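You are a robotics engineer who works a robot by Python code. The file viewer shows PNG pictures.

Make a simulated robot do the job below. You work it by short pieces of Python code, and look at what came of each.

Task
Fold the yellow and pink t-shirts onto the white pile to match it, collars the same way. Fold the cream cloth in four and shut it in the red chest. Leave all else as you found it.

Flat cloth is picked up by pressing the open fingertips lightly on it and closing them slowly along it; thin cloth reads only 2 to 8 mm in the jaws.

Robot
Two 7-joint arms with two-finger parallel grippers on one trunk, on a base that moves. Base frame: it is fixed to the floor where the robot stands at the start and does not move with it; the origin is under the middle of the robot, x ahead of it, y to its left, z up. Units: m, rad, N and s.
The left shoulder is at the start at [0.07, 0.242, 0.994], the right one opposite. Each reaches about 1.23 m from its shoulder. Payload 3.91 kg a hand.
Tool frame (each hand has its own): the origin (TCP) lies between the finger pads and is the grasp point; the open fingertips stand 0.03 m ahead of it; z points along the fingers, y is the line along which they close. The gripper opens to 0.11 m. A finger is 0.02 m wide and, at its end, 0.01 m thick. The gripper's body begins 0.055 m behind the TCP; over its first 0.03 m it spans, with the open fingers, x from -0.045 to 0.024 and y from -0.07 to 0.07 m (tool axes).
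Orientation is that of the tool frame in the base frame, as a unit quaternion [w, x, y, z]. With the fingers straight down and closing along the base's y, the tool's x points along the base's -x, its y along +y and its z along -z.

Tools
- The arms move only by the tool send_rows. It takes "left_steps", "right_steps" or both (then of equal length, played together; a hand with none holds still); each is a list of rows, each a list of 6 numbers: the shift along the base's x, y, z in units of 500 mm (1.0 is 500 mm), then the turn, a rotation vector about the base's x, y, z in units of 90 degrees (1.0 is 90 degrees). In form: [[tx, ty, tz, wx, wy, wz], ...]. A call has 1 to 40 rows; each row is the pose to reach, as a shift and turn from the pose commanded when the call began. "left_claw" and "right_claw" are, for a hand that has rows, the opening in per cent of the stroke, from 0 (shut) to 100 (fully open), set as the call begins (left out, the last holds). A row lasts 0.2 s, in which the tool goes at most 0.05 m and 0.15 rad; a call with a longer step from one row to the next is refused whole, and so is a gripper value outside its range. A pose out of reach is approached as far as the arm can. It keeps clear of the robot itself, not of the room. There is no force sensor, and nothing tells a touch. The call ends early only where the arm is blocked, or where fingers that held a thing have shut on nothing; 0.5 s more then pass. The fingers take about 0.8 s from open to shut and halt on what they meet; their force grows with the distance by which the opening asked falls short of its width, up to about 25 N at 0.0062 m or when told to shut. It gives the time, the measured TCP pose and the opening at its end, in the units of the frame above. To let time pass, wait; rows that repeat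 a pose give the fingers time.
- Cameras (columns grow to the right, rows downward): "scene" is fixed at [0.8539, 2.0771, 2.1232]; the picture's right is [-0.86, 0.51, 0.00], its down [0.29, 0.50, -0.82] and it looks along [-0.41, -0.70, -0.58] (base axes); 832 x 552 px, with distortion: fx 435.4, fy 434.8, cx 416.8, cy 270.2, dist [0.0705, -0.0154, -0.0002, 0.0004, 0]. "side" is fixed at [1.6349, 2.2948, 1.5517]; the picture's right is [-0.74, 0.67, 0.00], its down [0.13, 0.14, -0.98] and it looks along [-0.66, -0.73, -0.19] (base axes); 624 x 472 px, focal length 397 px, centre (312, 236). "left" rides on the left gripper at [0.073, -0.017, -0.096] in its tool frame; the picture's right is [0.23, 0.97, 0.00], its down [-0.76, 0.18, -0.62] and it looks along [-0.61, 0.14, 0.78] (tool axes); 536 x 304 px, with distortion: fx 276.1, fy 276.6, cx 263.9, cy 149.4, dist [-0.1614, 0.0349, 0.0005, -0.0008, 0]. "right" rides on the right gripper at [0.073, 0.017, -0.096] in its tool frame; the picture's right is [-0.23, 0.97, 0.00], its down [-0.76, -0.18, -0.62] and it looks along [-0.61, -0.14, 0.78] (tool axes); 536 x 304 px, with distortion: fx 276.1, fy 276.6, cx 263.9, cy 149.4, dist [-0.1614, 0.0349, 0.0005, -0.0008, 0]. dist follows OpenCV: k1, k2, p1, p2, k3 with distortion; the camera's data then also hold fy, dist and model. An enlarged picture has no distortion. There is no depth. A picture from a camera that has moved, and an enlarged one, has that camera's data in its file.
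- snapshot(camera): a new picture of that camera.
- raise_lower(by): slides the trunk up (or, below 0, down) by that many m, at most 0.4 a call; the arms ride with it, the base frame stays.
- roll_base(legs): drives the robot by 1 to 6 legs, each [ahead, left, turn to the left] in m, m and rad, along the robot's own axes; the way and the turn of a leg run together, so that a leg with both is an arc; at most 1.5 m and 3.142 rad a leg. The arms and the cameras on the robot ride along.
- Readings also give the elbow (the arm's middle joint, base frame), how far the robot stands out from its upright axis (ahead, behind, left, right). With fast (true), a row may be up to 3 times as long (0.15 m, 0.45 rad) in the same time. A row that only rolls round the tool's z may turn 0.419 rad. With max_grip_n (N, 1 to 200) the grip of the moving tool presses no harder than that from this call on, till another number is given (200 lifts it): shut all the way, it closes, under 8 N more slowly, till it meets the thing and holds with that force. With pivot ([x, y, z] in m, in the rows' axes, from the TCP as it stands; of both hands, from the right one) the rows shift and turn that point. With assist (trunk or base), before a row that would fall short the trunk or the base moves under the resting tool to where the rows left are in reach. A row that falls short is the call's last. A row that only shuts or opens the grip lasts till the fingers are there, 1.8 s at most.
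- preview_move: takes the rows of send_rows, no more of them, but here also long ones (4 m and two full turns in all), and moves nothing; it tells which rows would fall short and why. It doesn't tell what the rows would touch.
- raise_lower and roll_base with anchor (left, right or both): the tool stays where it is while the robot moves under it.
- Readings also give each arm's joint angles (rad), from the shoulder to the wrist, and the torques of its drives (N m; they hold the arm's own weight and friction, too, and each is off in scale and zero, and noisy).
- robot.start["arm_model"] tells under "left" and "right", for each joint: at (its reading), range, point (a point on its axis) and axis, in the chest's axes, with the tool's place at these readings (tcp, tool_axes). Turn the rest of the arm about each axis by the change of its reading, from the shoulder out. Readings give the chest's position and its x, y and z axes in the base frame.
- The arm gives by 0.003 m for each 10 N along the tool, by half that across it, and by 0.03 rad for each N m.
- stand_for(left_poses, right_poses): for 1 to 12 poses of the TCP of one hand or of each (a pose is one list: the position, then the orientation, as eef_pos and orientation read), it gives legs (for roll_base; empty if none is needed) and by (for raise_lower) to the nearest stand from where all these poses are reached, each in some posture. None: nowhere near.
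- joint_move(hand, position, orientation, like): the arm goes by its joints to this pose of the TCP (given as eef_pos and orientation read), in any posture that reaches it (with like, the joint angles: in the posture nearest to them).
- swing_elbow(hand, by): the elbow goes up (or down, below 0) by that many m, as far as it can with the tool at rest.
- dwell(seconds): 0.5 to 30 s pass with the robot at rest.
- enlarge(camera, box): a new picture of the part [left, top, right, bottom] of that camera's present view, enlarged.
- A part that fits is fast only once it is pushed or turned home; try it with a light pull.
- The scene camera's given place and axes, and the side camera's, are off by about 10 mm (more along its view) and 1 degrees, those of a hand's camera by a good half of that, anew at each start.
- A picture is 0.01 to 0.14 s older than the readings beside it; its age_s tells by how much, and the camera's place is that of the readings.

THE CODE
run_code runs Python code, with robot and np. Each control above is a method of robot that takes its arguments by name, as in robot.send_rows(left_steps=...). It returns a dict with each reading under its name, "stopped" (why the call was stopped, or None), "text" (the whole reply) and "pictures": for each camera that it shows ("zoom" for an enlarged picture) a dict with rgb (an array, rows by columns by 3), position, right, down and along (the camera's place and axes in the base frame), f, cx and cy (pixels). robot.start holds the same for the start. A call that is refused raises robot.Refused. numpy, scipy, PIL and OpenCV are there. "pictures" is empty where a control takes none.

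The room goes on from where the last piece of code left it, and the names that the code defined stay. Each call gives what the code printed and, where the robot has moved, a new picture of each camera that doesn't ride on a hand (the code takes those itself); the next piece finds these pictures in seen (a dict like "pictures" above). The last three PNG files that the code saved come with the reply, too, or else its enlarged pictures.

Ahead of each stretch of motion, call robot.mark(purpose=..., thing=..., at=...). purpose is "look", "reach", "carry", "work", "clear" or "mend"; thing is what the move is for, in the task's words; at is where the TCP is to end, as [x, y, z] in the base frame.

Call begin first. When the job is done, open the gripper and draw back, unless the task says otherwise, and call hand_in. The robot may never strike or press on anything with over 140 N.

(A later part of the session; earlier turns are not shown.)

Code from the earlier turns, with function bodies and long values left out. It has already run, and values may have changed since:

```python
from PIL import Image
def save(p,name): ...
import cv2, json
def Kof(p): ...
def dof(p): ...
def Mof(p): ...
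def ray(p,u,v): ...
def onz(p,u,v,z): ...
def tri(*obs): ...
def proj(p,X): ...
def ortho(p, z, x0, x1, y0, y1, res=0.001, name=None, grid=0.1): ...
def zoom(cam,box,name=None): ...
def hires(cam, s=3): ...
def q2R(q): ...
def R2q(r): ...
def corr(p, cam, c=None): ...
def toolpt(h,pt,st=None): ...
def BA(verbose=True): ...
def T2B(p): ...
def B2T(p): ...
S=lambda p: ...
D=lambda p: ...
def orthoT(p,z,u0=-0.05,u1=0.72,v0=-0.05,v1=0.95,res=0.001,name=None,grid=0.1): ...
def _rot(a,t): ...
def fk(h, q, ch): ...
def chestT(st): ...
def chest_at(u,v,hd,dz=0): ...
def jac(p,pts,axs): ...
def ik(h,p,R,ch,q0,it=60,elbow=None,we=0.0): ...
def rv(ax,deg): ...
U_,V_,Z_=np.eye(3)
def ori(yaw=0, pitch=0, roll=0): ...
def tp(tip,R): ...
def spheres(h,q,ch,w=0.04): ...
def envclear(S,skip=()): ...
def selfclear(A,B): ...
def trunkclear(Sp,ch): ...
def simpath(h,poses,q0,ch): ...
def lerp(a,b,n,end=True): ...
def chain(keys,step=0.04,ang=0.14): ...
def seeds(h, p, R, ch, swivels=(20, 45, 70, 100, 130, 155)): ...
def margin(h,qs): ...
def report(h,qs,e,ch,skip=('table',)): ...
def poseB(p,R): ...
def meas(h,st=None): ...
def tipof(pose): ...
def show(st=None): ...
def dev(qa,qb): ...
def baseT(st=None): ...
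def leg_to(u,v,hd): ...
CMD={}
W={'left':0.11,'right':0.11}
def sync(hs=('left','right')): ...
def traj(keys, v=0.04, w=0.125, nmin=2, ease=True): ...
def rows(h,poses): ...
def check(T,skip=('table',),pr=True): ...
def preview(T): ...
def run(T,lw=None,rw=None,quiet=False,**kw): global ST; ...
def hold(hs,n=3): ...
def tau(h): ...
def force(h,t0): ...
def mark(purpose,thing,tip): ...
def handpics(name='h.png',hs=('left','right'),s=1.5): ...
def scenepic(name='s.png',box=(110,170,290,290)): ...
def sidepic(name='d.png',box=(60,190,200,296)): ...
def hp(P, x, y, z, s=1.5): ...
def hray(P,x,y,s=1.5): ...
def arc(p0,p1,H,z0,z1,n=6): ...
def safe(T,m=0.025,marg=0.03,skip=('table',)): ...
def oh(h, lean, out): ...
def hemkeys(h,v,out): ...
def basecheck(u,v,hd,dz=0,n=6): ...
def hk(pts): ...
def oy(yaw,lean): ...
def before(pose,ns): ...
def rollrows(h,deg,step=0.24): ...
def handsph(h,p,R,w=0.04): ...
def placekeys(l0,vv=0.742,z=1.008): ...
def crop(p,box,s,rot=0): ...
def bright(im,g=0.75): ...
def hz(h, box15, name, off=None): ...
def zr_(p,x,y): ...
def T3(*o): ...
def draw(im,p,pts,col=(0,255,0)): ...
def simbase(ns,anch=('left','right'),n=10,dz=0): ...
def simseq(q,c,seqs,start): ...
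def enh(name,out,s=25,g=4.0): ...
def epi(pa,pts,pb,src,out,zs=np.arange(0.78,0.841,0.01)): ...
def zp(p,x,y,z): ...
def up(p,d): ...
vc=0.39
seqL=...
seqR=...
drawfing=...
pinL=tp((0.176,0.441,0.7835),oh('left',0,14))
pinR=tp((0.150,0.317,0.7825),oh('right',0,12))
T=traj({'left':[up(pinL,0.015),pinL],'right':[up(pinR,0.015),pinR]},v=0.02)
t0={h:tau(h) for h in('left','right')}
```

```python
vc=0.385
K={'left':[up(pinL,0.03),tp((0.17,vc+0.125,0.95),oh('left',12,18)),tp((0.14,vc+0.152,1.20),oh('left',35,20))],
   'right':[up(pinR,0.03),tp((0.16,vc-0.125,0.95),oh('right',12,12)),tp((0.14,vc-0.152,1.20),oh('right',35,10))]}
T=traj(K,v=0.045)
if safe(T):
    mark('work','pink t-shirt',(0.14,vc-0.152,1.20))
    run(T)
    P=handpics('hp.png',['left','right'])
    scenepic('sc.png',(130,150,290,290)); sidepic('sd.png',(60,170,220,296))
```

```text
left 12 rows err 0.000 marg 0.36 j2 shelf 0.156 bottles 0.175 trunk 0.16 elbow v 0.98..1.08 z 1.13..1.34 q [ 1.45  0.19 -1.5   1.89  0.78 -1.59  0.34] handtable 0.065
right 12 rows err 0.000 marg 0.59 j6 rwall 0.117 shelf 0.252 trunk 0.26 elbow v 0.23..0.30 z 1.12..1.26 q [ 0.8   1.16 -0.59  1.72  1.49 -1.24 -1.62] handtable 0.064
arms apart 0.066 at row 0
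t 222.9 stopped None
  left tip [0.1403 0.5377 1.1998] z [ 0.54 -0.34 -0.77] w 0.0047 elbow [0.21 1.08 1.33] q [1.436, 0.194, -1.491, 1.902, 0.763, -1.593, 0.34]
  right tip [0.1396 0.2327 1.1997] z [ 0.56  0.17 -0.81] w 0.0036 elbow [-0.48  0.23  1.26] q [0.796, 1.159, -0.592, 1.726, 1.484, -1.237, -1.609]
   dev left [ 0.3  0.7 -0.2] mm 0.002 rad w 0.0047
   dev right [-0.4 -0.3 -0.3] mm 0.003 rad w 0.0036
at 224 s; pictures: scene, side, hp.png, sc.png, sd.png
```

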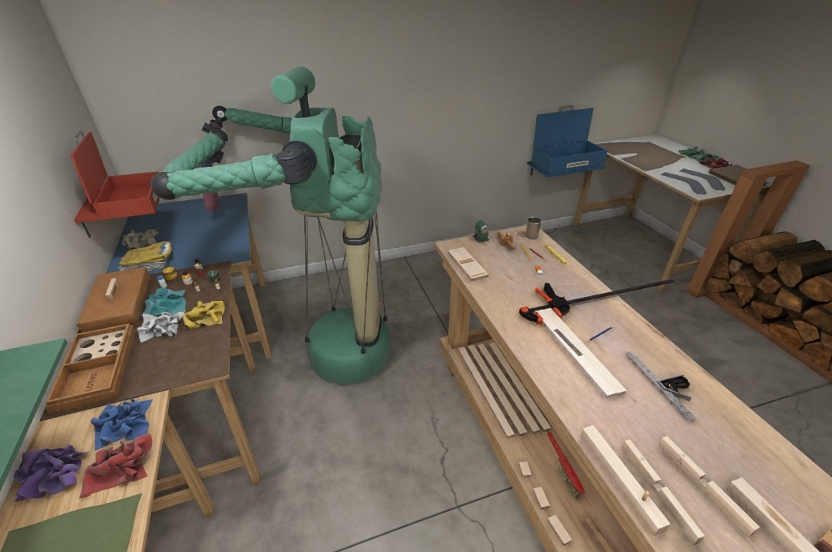

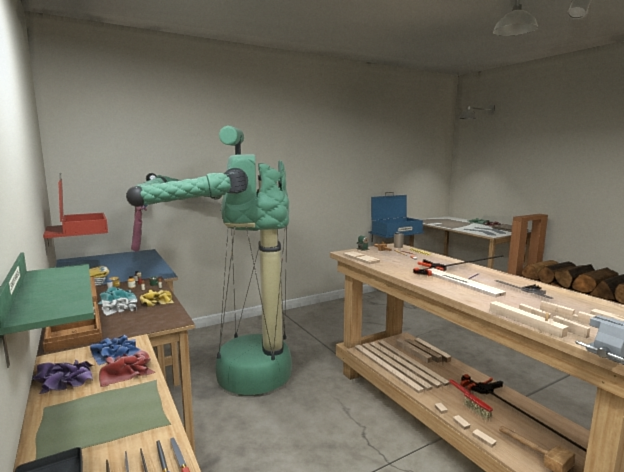

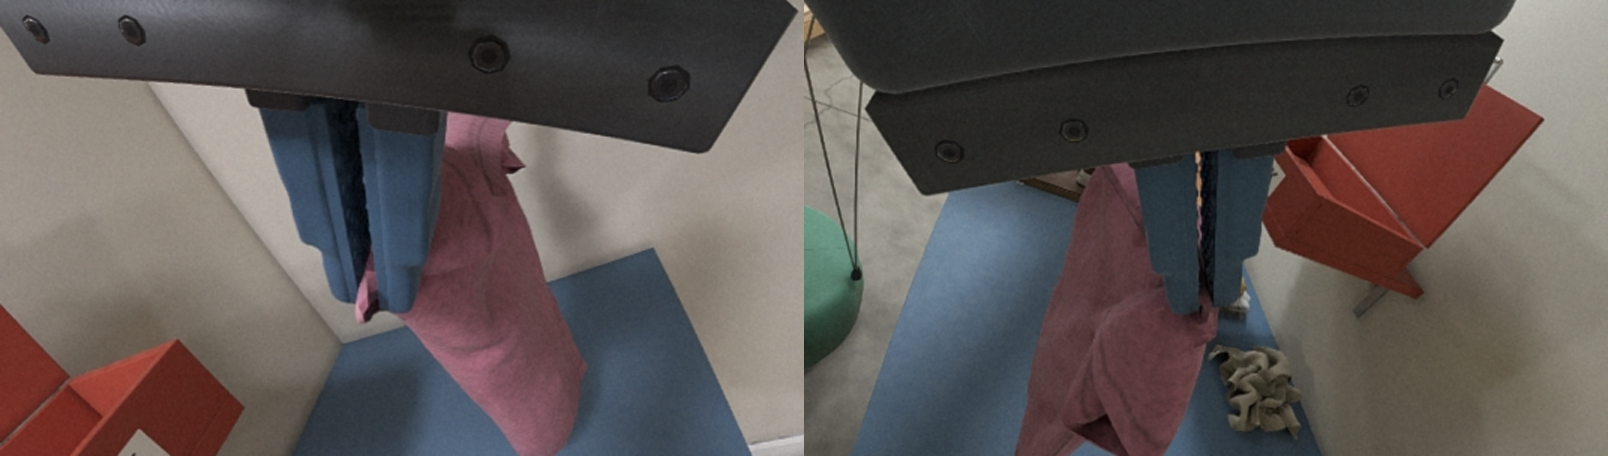

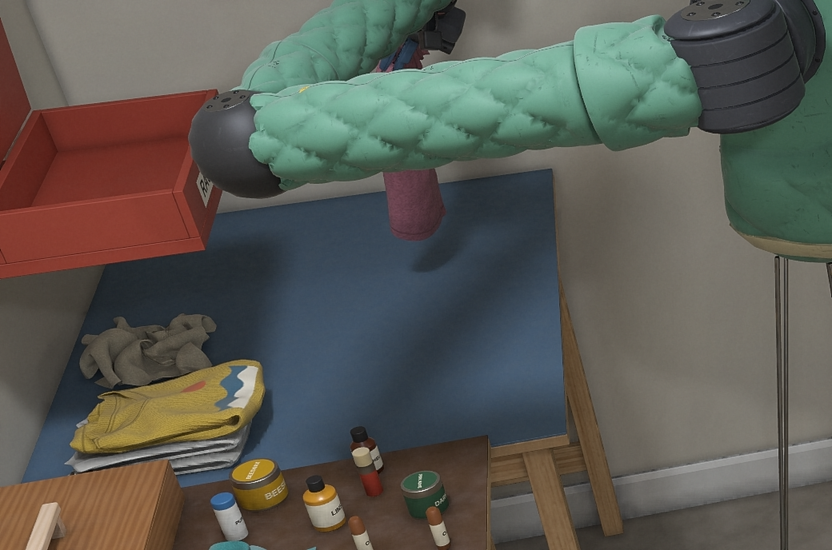

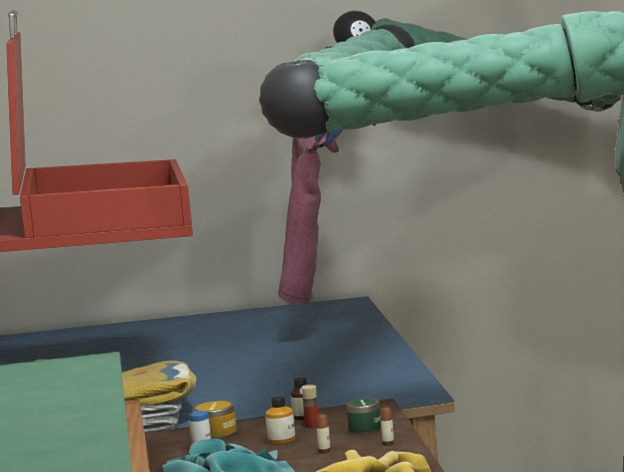

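```python
pL=hz('left',(330,100,700,456),'a.png')
pR=hz('right',(950,150,1350,456),'b.png')
sd=sidepic('sd.png',(110,195,170,262))
```

```text
at 224 s; pictures: a.png, b.png, sd.png
```

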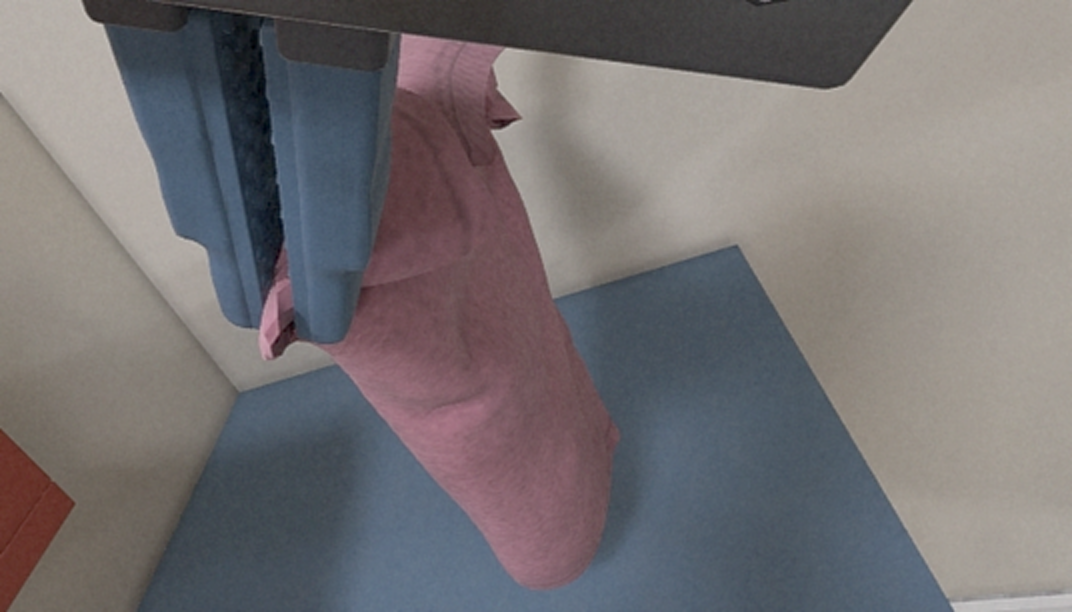

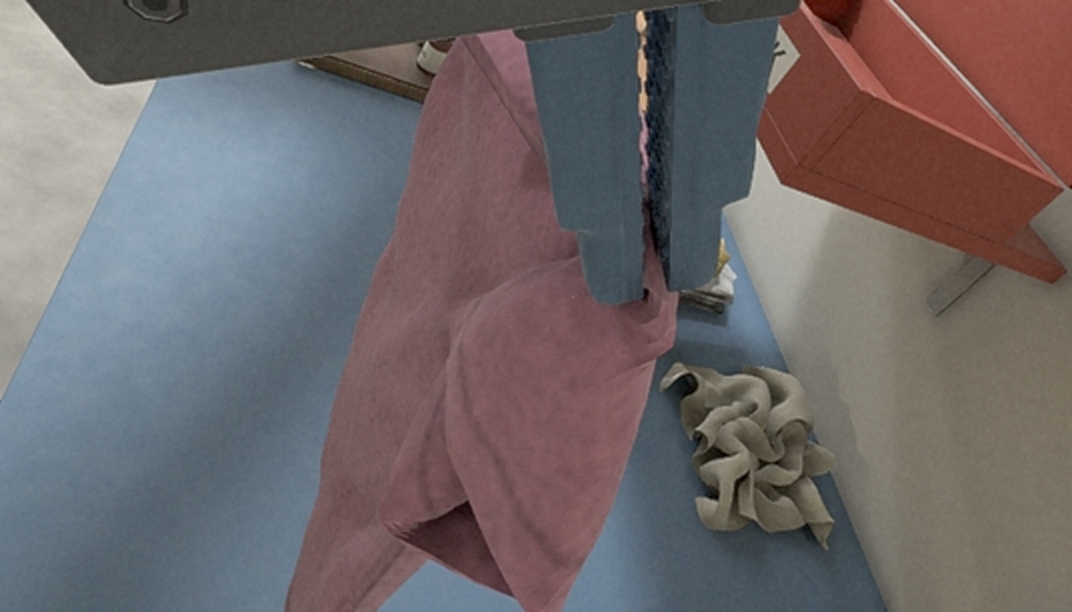

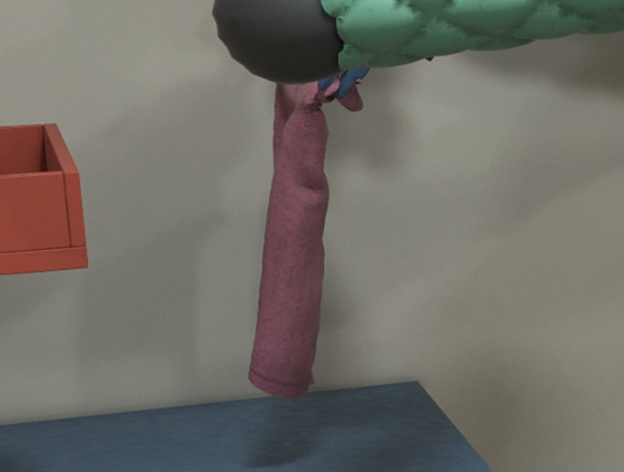

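```python
sc=corr(zoom('scene',(190,185,235,222),'sc.png'),'scene')
print('hem bottom',end=' '); T3(zr_(pL,550,588),(sd,278,396))
print('hem pt',end=' '); T3(zr_(pL,620,437),(sd,313,380))
t0={h:tau(h) for h in('left','right')}
K={'left':[tp((0.14,vc+0.167,1.20),oh('left',35,20))],'right':[tp((0.14,vc-0.167,1.20),oh('right',35,10))]}
T=traj(K,v=0.01,nmin=2,ease=False)
if safe(T):
    run(T,quiet=True)
    print({h:np.round(force(h,t0[h]),1) for h in t0})
    P=handpics('hp.png',['left','right'])
```

```text
hem bottom [0.1972 0.4005 0.8713] [0.0034 0.0034]
hem pt [0.1461 0.2821 0.8566] [0.0011 0.0011]
left 2 rows err 0.000 marg 0.41 j6 shelf 0.239 lid 0.371 trunk 0.23 elbow v 1.08..1.09 z 1.33..1.33 q [ 1.43  0.22 -1.49  1.93  0.77 -1.6   0.34] handtable 0.447
right 2 rows err 0.000 marg 0.76 j6 rwall 0.104 shelf 0.347 trunk 0.31 elbow v 0.22..0.22 z 1.26..1.26 q [ 0.8   1.16 -0.59  1.69  1.5  -1.24 -1.64] handtable 0.449
arms apart 0.270 at row 0
   dev left [-0.2 -0.1  0.6] mm 0.004 rad w 0.0047
   dev right [-0.3  1.3 -0.4] mm 0.008 rad w 0.0036
{'left': array([-0.6, -2.8,  1.3]), 'right': array([2. , 4.8, 0.8])}
at 225 s; pictures: scene, side, sc.png, hp.png
```

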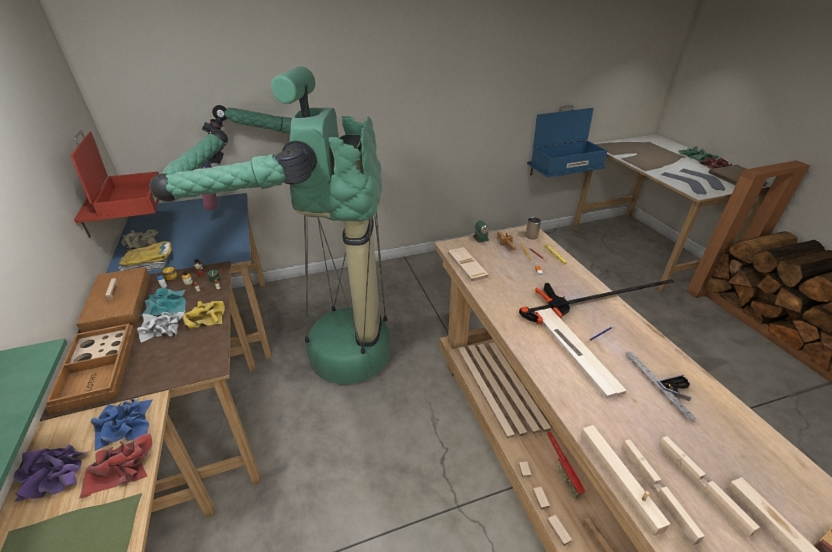

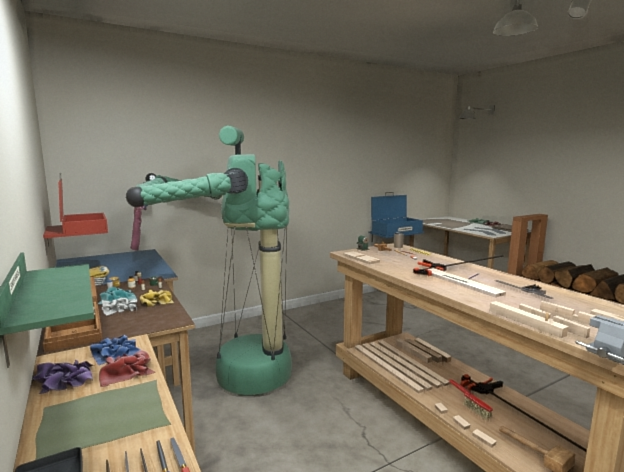

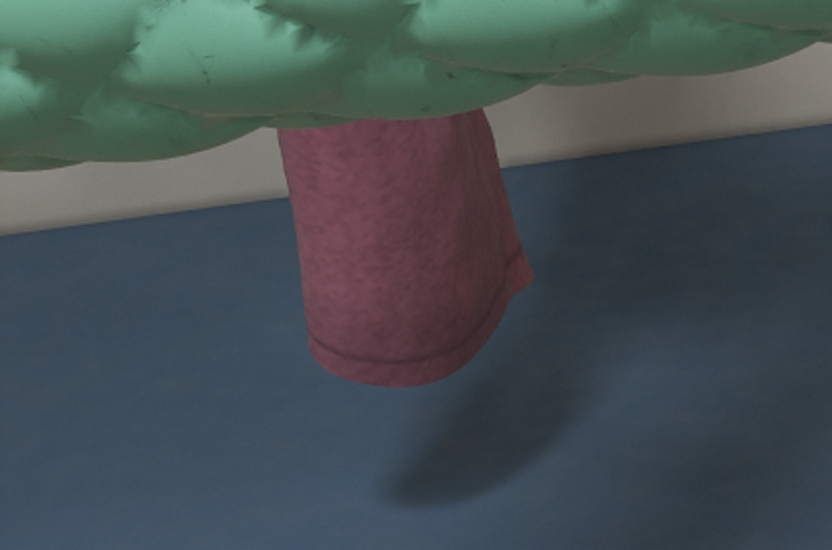

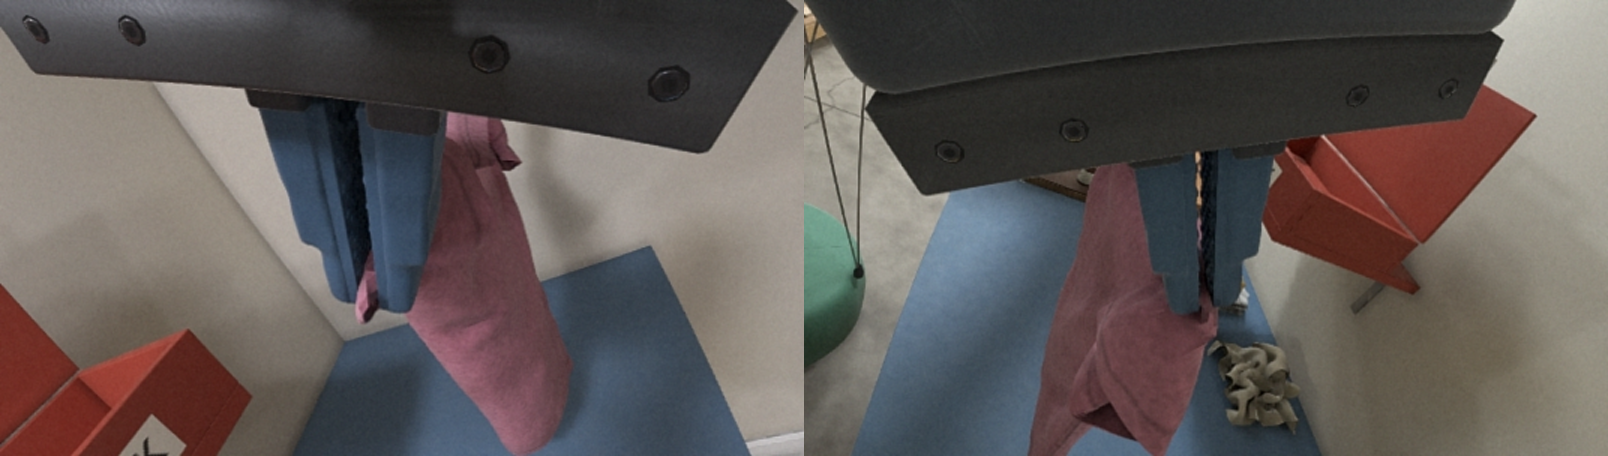

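```python
RL0=oh('left',35,20)
def rolled(deg,R=RL0): return R@rv(Z_,-deg)
K={'left':[tp((0.14,vc+0.158,1.20),rolled(70,oh('left',30,20))),tp((0.14,vc+0.146,1.20),rolled(138,oh('left',25,20)))]}
T=traj(K,w=0.145)
print(np.round(K['left'][-1][1],2))
if safe(T):
    run(T)
    P=handpics('hp.png',['left','right'])
    sc=scenepic('sc.png',(160,160,260,235)); sd=sidepic('sd.png',(100,185,190,265))
```

```text
[[-0.71 -0.58  0.4 ]
 [-0.7   0.63 -0.34]
 [-0.05 -0.52 -0.85]]
left 20 rows err 0.000 marg 0.08 j6 bottles 0.138 brown 0.211 trunk 0.14 elbow v 1.00..1.08 z 1.08..1.32 q [ 0.9  -0.03 -0.9   1.85  0.41 -1.93  2.24] handtable 0.447
arms apart 0.241 at row 19
t 229.9 stopped None
  left tip [0.1399 0.531  1.1995] z [ 0.4  -0.34 -0.85] w 0.0045 elbow [0.08 1.01 1.08] q [0.899, -0.028, -0.897, 1.852, 0.41, -1.923, 2.239]
  right tip [0.139  0.2196 1.1995] z [ 0.56  0.18 -0.81] w 0.0036 elbow [-0.48  0.23  1.26] q [0.798, 1.157, -0.586, 1.698, 1.497, -1.243, -1.639]
   dev left [-0.   0.  -0.5] mm 0.003 rad w 0.0045
at 231 s; pictures: scene, side, hp.png, sc.png, sd.png
```

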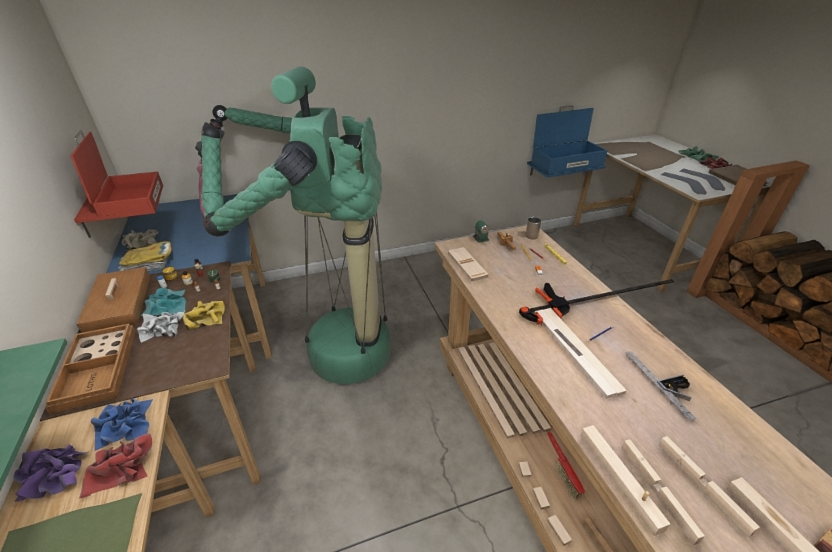

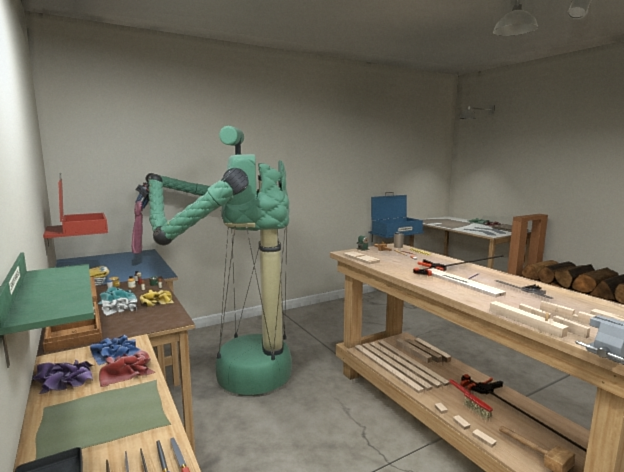

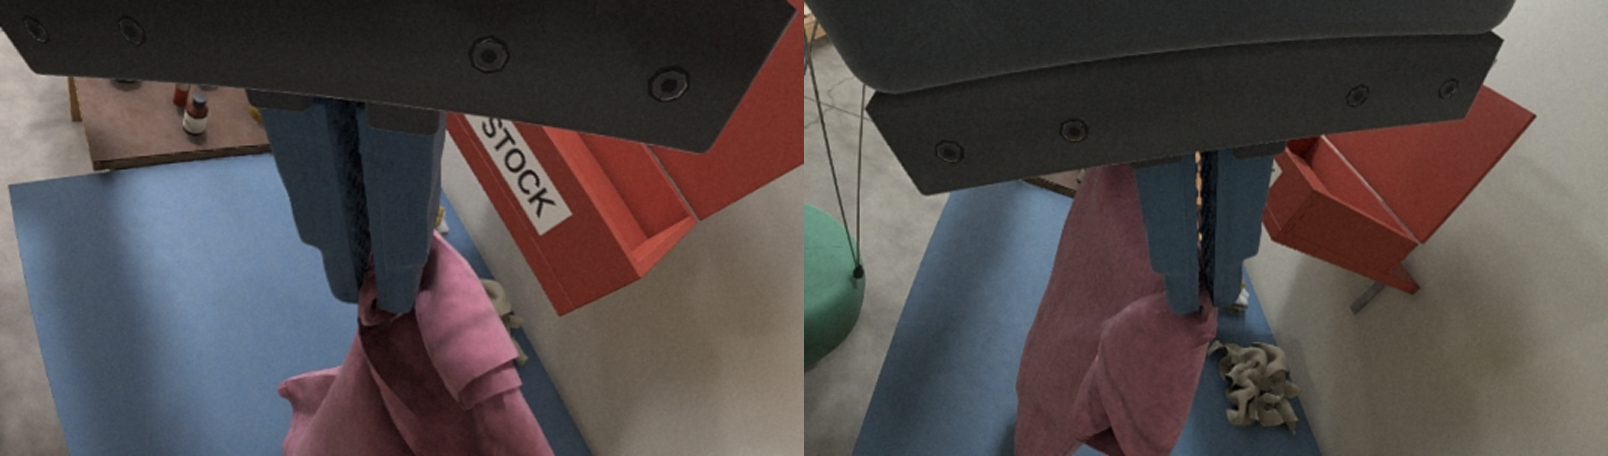

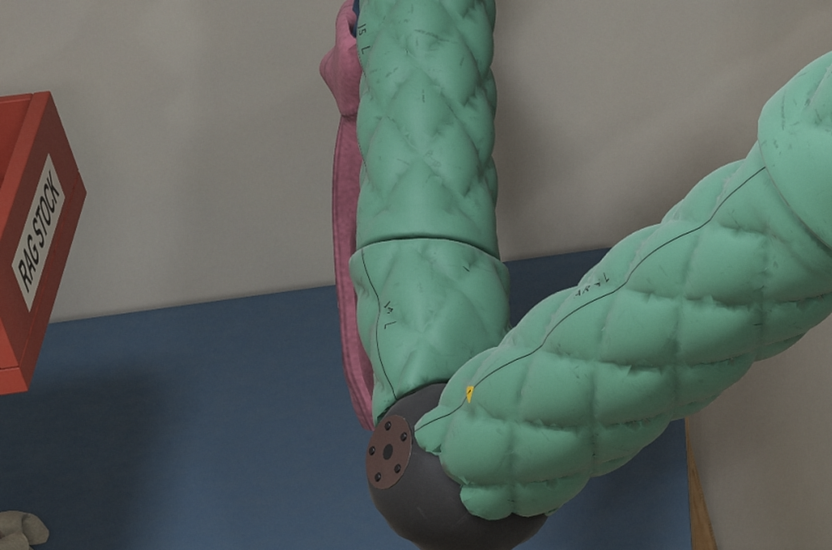

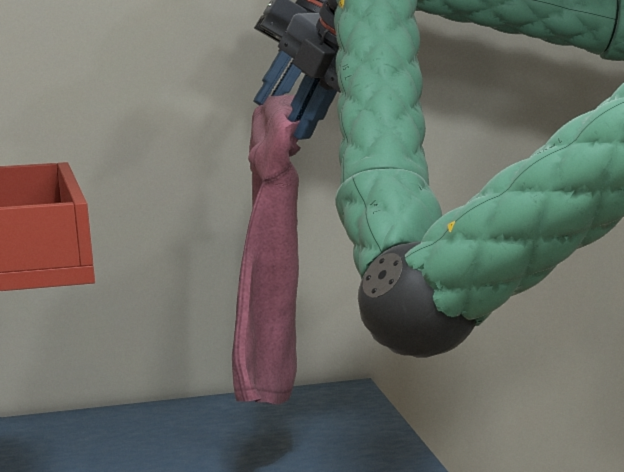

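```python
print('A',end=' '); T3((sd,236,398),(sc,372,432))
def LR(u,z,leanL,leanR,outL=20,roll=138,dvl=0.148,dvr=0.167):
    return tp((u,vc+dvl,z),rolled(roll,oh('left',leanL,outL))),tp((u,vc-dvr,z),oh('right',leanR,10))
vc=0.385
way=[LR(0.295,1.165,35,35,24),LR(0.30,1.12,35,35,24),LR(0.235,1.065,35,35,24),LR(0.11,0.94,33,33,22),LR(0.01,0.84,30,30,20),LR(-0.028,0.80,28,28,20)]
K={'left':[w[0] for w in way],'right':[w[1] for w in way]}
T=traj(K,v=0.046)
print(safe(T))
```

```text
A [0.2232 0.5253 0.888 ] [0.004 0.004]
left 18 rows err 0.000 marg 0.12 j6 bottles 0.076 shelf 0.080 trunk 0.04 elbow v 1.01..1.11 z 0.92..1.10 q [ 0.44  0.05 -1.26  1.71 -0.06 -1.47  2.41] handtable 0.072
right 18 rows err 0.000 marg 0.70 j6 rwall 0.104 shelf 0.249 trunk 0.28 elbow v 0.23..0.27 z 1.18..1.25 q [ 0.22  1.22 -0.67  1.62  1.49 -0.73 -1.88] handtable 0.074
arms apart 0.245 at row 0
True
at 231 s; pictures: scene, side
```

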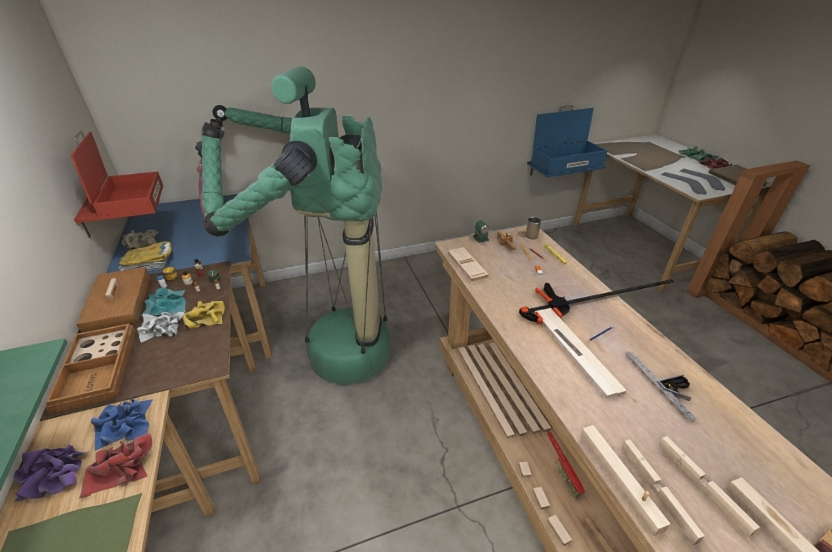

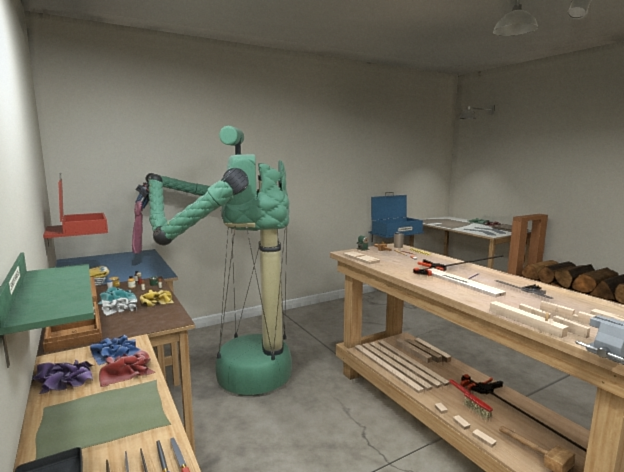

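```python
ST=robot.swing_elbow(hand='left',by=0.12); show()
T=traj(K,v=0.046)
if safe(T,m=0.04):
    mark('work','pink t-shirt',(-0.028,vc-0.167,0.80))
    run(T)
    P=handpics('hp.png',['left','right'])
    sc=scenepic('sc.png',(130,180,280,280))
```

```text
t 232.7 stopped None
  left tip [0.1399 0.5309 1.2002] z [ 0.4  -0.35 -0.85] w 0.0045 elbow [0.18 1.06 1.21] q [1.18, 0.136, -1.187, 1.852, 0.726, -1.735, 2.541]
  right tip [0.1391 0.2197 1.1996] z [ 0.56  0.18 -0.81] w 0.0036 elbow [-0.48  0.23  1.26] q [0.796, 1.159, -0.586, 1.698, 1.497, -1.241, -1.641]
left 18 rows err 0.000 marg 0.27 j7 bottles 0.078 shelf 0.080 trunk 0.12 elbow v 1.07..1.12 z 1.00..1.22 q [ 0.73  0.09 -1.56  1.71  0.15 -1.45  2.73] handtable 0.072
right 18 rows err 0.000 marg 0.71 j6 rwall 0.103 shelf 0.249 trunk 0.28 elbow v 0.23..0.27 z 1.18..1.25 q [ 0.22  1.22 -0.67  1.62  1.5  -0.73 -1.89] handtable 0.074
arms apart 0.245 at row 0
t 237.0 stopped None
  left tip [-0.0284  0.5338  0.8009] z [ 0.44 -0.34 -0.83] w 0.0045 elbow [0.01 1.1  0.98] q [0.675, 0.091, -1.506, 1.702, 0.113, -1.447, 2.67]
  right tip [-0.0291  0.2209  0.7994] z [ 0.46  0.18 -0.87] w 0.0036 elbow [-0.59  0.26  1.2 ] q [0.236, 1.213, -0.688, 1.607, 1.504, -0.726, -1.897]
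   dev left [-0.3  0.8  0.9] mm 0.005 rad w 0.0045
   dev right [-1.1  2.6 -0.6] mm 0.010 rad w 0.0036
at 237 s; pictures: scene, side, hp.png, sc.png
```

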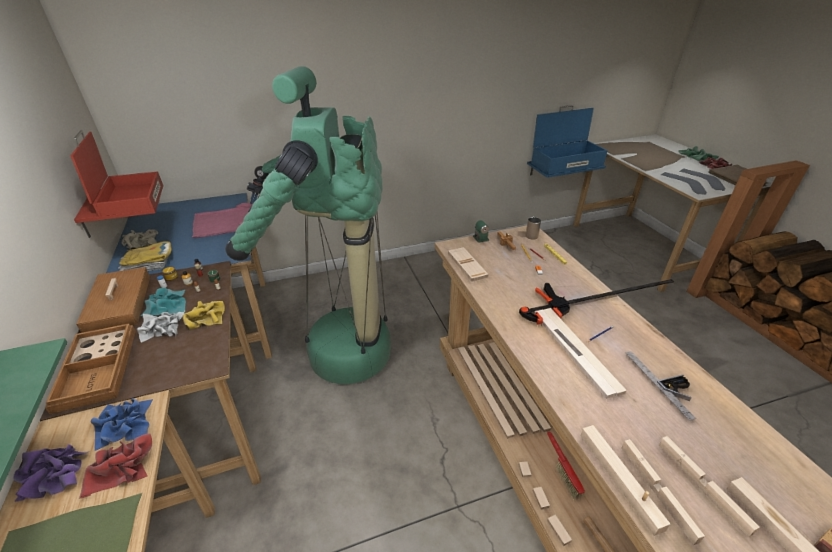

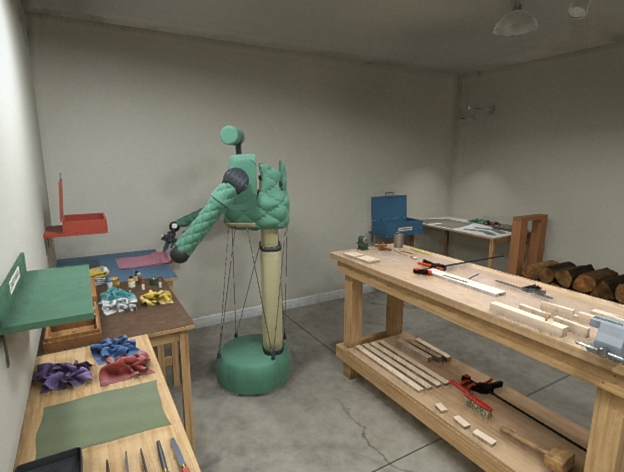

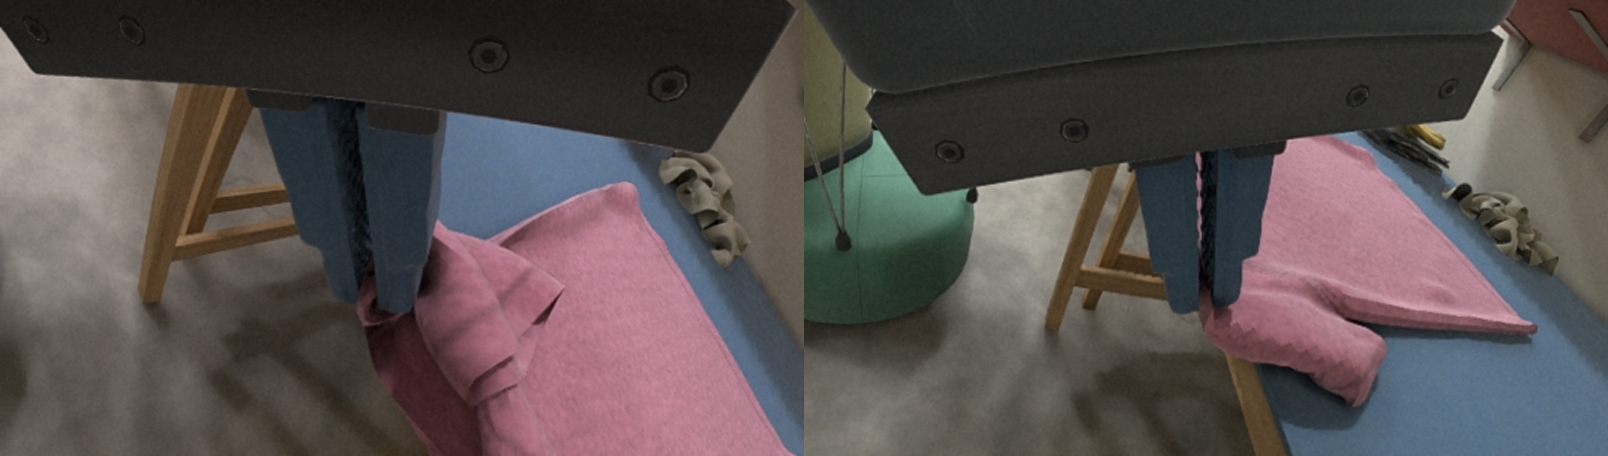

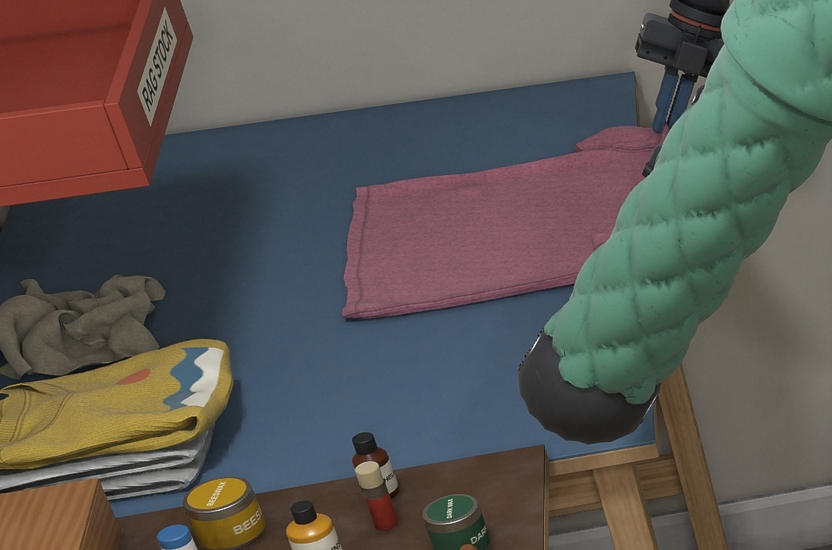

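```python
im=orthoT(sc,0.783,-0.08,0.50,0.08,0.72,0.00075,grid=0.05); Image.fromarray(bright(im)).save('o.png')
pL=hz('left',(330,170,700,456),'a.png')
```

```text
at 237 s; pictures: o.png, a.png
```

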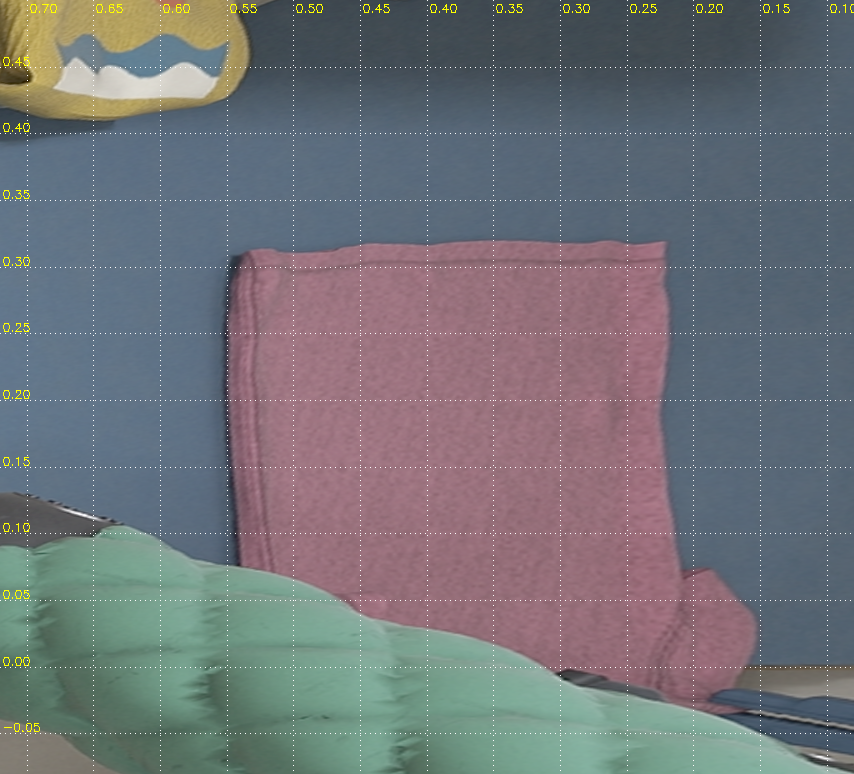

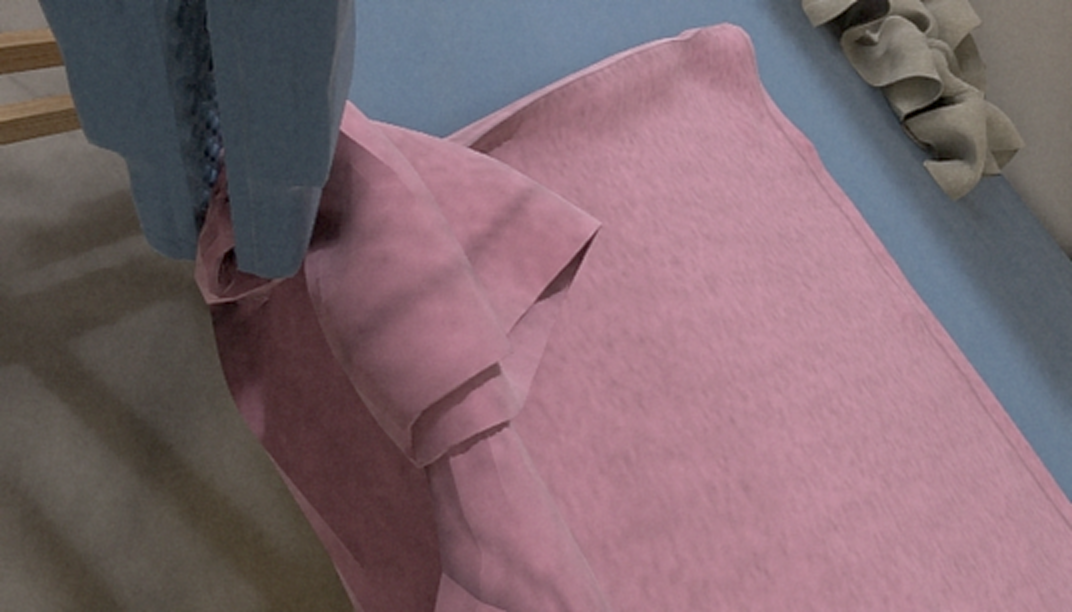

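```python
p0,R0=CMD['left']
preL=tp((0.296,0.528,0.835),oh('left',8,14))
K={'left':[(p0,R0),(p0-0.045*R0[:,2],R0),tp((0.04,0.56,0.92),rolled(90,oh('left',20,18))),tp((0.20,0.55,0.91),rolled(25,oh('left',12,16))),preL]}
T=traj(K,v=0.04,w=0.145)
T={'left':[CMD['left']]*2+T['left']}
if safe(T,m=0.04):
    mark('reach','pink t-shirt',(0.296,0.528,0.785))
    run(T,lw=0.038)
    P=handpics('hp.png',['left','right'])
    sc=scenepic('sc.png',(130,180,280,280))
```

```text
left 22 rows err 0.000 marg 0.33 j7 shelf 0.061 bottles 0.079 trunk 0.10 elbow v 1.04..1.11 z 0.98..1.25 q [ 1.26  0.12 -1.78  1.16  1.24 -0.97 -0.05] handtable 0.072
arms apart 0.243 at row 0
t 243.3 stopped None
  left tip [0.2956 0.528  0.8349] z [ 0.14 -0.24 -0.96] w 0.0374 elbow [0.18 1.06 1.21] q [1.222, 0.131, -1.719, 1.175, 1.176, -1.002, -0.056]
  right tip [-0.0292  0.2193  0.8001] z [ 0.46  0.18 -0.87] w 0.0036 elbow [-0.59  0.26  1.21] q [0.232, 1.22, -0.688, 1.613, 1.501, -0.719, -1.89]
   dev left [-0.4  0.  -0.1] mm 0.002 rad w 0.0374
at 243 s; pictures: scene, side, hp.png, sc.png
```

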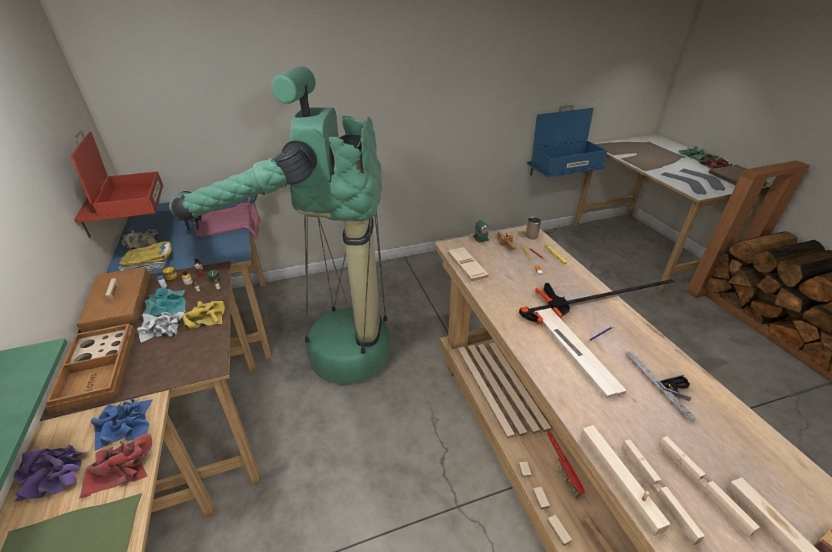

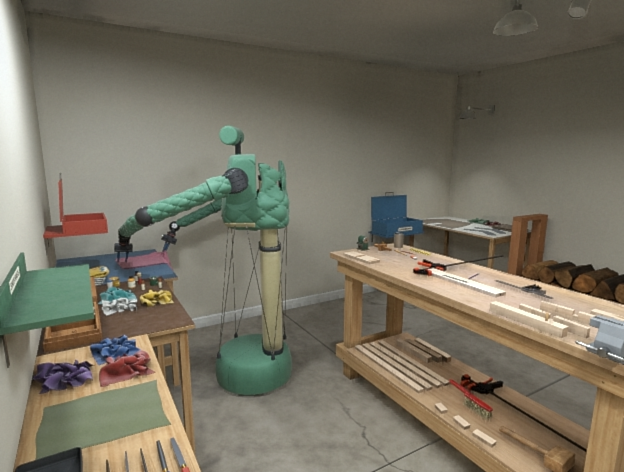

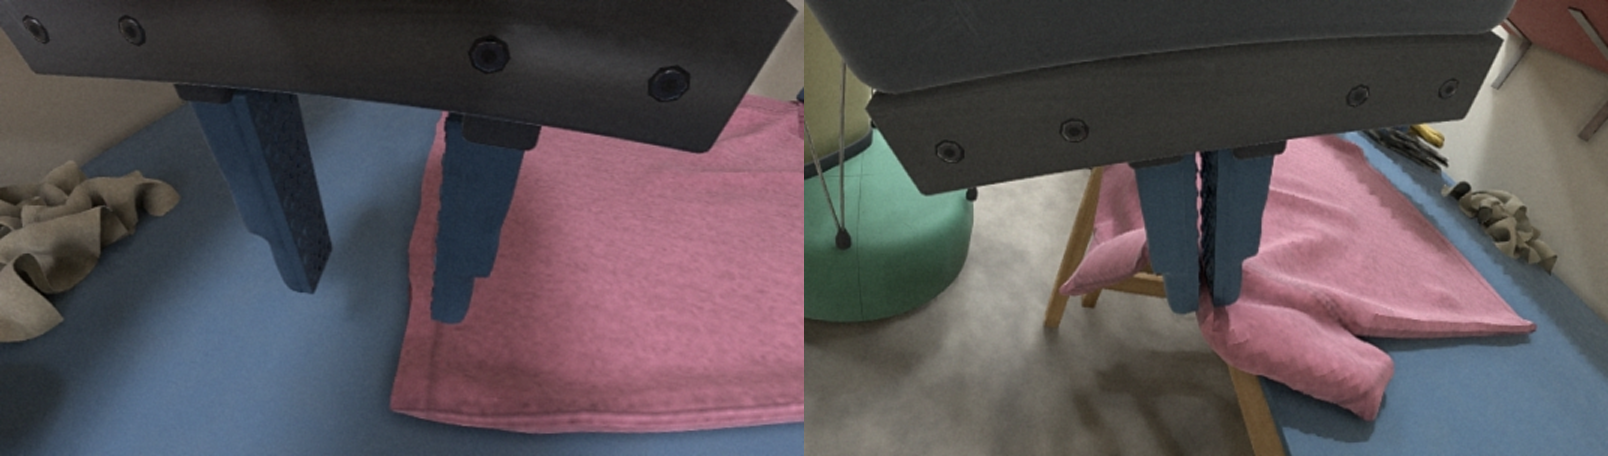

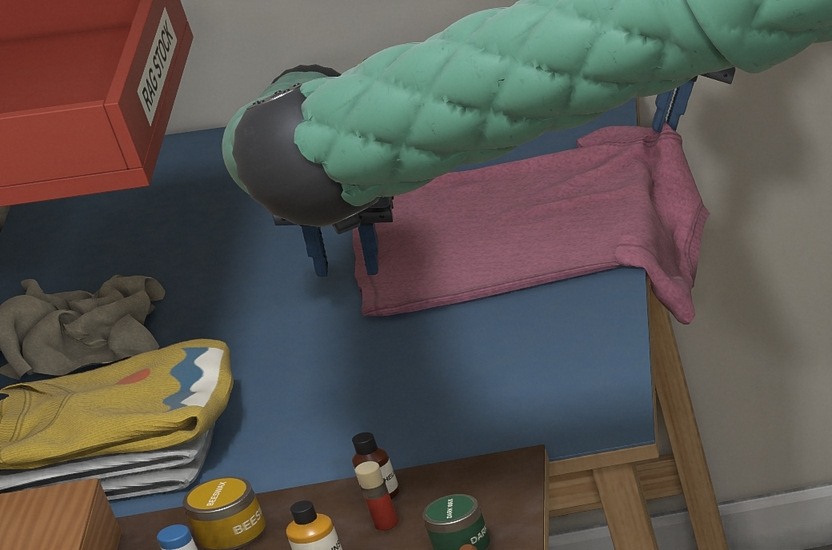

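```python
A=T3(hray(P,390,410),(sc,364,315))
print(hp(P,390,410,0.787),hp(P,410,300,0.784),hp(P,600,430,0.787))
pinL=tp((A[0]-0.021,A[1]-0.018,0.7825),oh('left',0,14))
drawfing(P,{'left':pinL},W,'hp.png')
```

```text
[0.2901 0.5457 0.787 ] [0.0012 0.0012]
[0.2913 0.5457 0.787 ] [0.2967 0.4864 0.784 ] [0.217  0.5433 0.787 ]
at 243 s; pictures: hp.png
```

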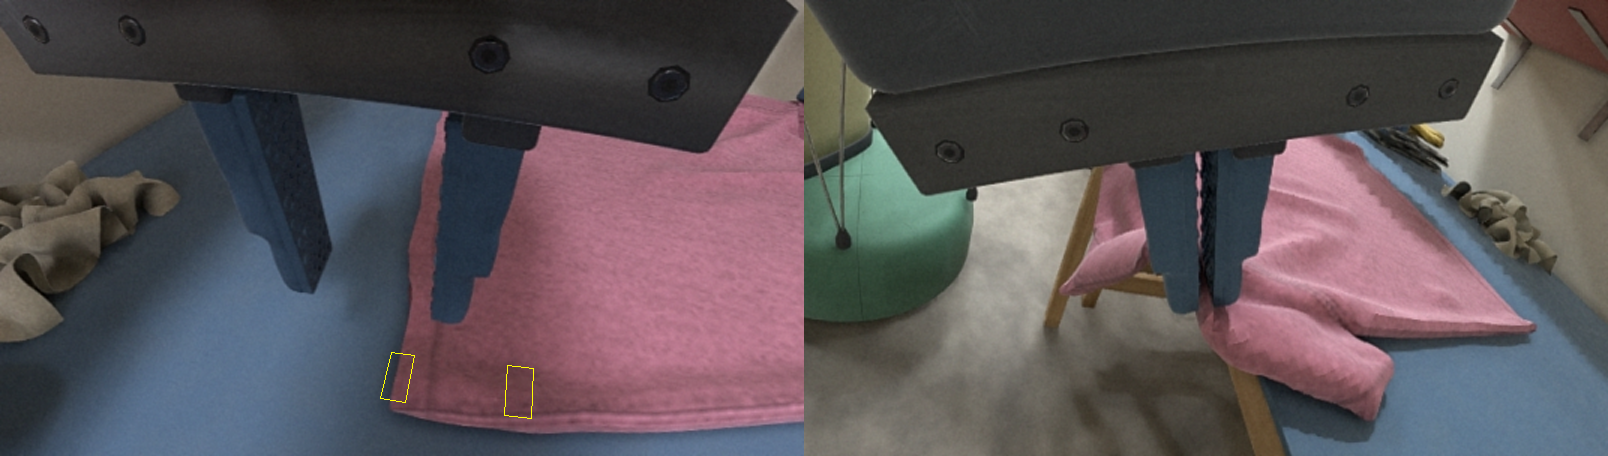

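```python
T=traj({'left':[up(pinL,0.015),pinL]},v=0.025)
ok=safe(T)
if ok:
    run(T,quiet=True)
    run(hold(['left'],5),lw=0,quiet=True)
    if ST['left_grip_width']>0.002:
        p0,R0=CMD['right']
        preR=tp((0.294,0.238,0.83),oh('right',0,12))
        K={'right':[(p0,R0),(p0-0.045*R0[:,2],R0),tp((0.02,0.21,0.89),oh('right',20,10)),tp((0.20,0.225,0.88),oh('right',6,12)),preR]}
        T=traj(K,v=0.045); T={'right':[CMD['right']]*2+T['right']}
        if safe(T):
            mark('reach','pink t-shirt',(0.294,0.238,0.785))
            run(T,rw=0.038)
    P=handpics('hp.png',['left','right'])
    sc=scenepic('sc.png',(130,180,280,280))
```

```text
left 5 rows err 0.000 marg 0.50 j2 shelf 0.064 pile 0.106 trunk 0.19 elbow v 1.04..1.05 z 1.18..1.21 q [ 1.15  0.1  -1.69  1.08  1.3  -1.   -0.17] handtable 0.045
arms apart 0.335 at row 0
   dev left [-0.1  0.2  2.2] mm 0.001 rad w 0.0373
   dev left [0.5 0.  2.3] mm 0.002 rad w 0.0088
right 14 rows err 0.000 marg 0.53 j6 rwall 0.094 shelf 0.236 trunk 0.24 elbow v 0.24..0.38 z 1.15..1.25 q [ 1.01  0.5  -0.91  0.65  1.19 -1.46 -1.92] handtable 0.074
arms apart 0.237 at row 13
t 254.3 stopped None
  left tip [0.2699 0.5276 0.7847] z [-0.   -0.24 -0.97] w 0.004 elbow [0.16 1.05 1.18] q [1.143, 0.101, -1.674, 1.087, 1.279, -1.005, -0.161]
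  right tip [0.2927 0.2383 0.8309] z [-0.    0.21 -0.98] w 0.0376 elbow [-0.17  0.38  1.16] q [1.004, 0.515, -0.909, 0.684, 1.196, -1.463, -1.911]
   dev right [-1.1  0.2  0.9] mm 0.006 rad w 0.0376
at 254 s; pictures: scene, side, hp.png, sc.png
```

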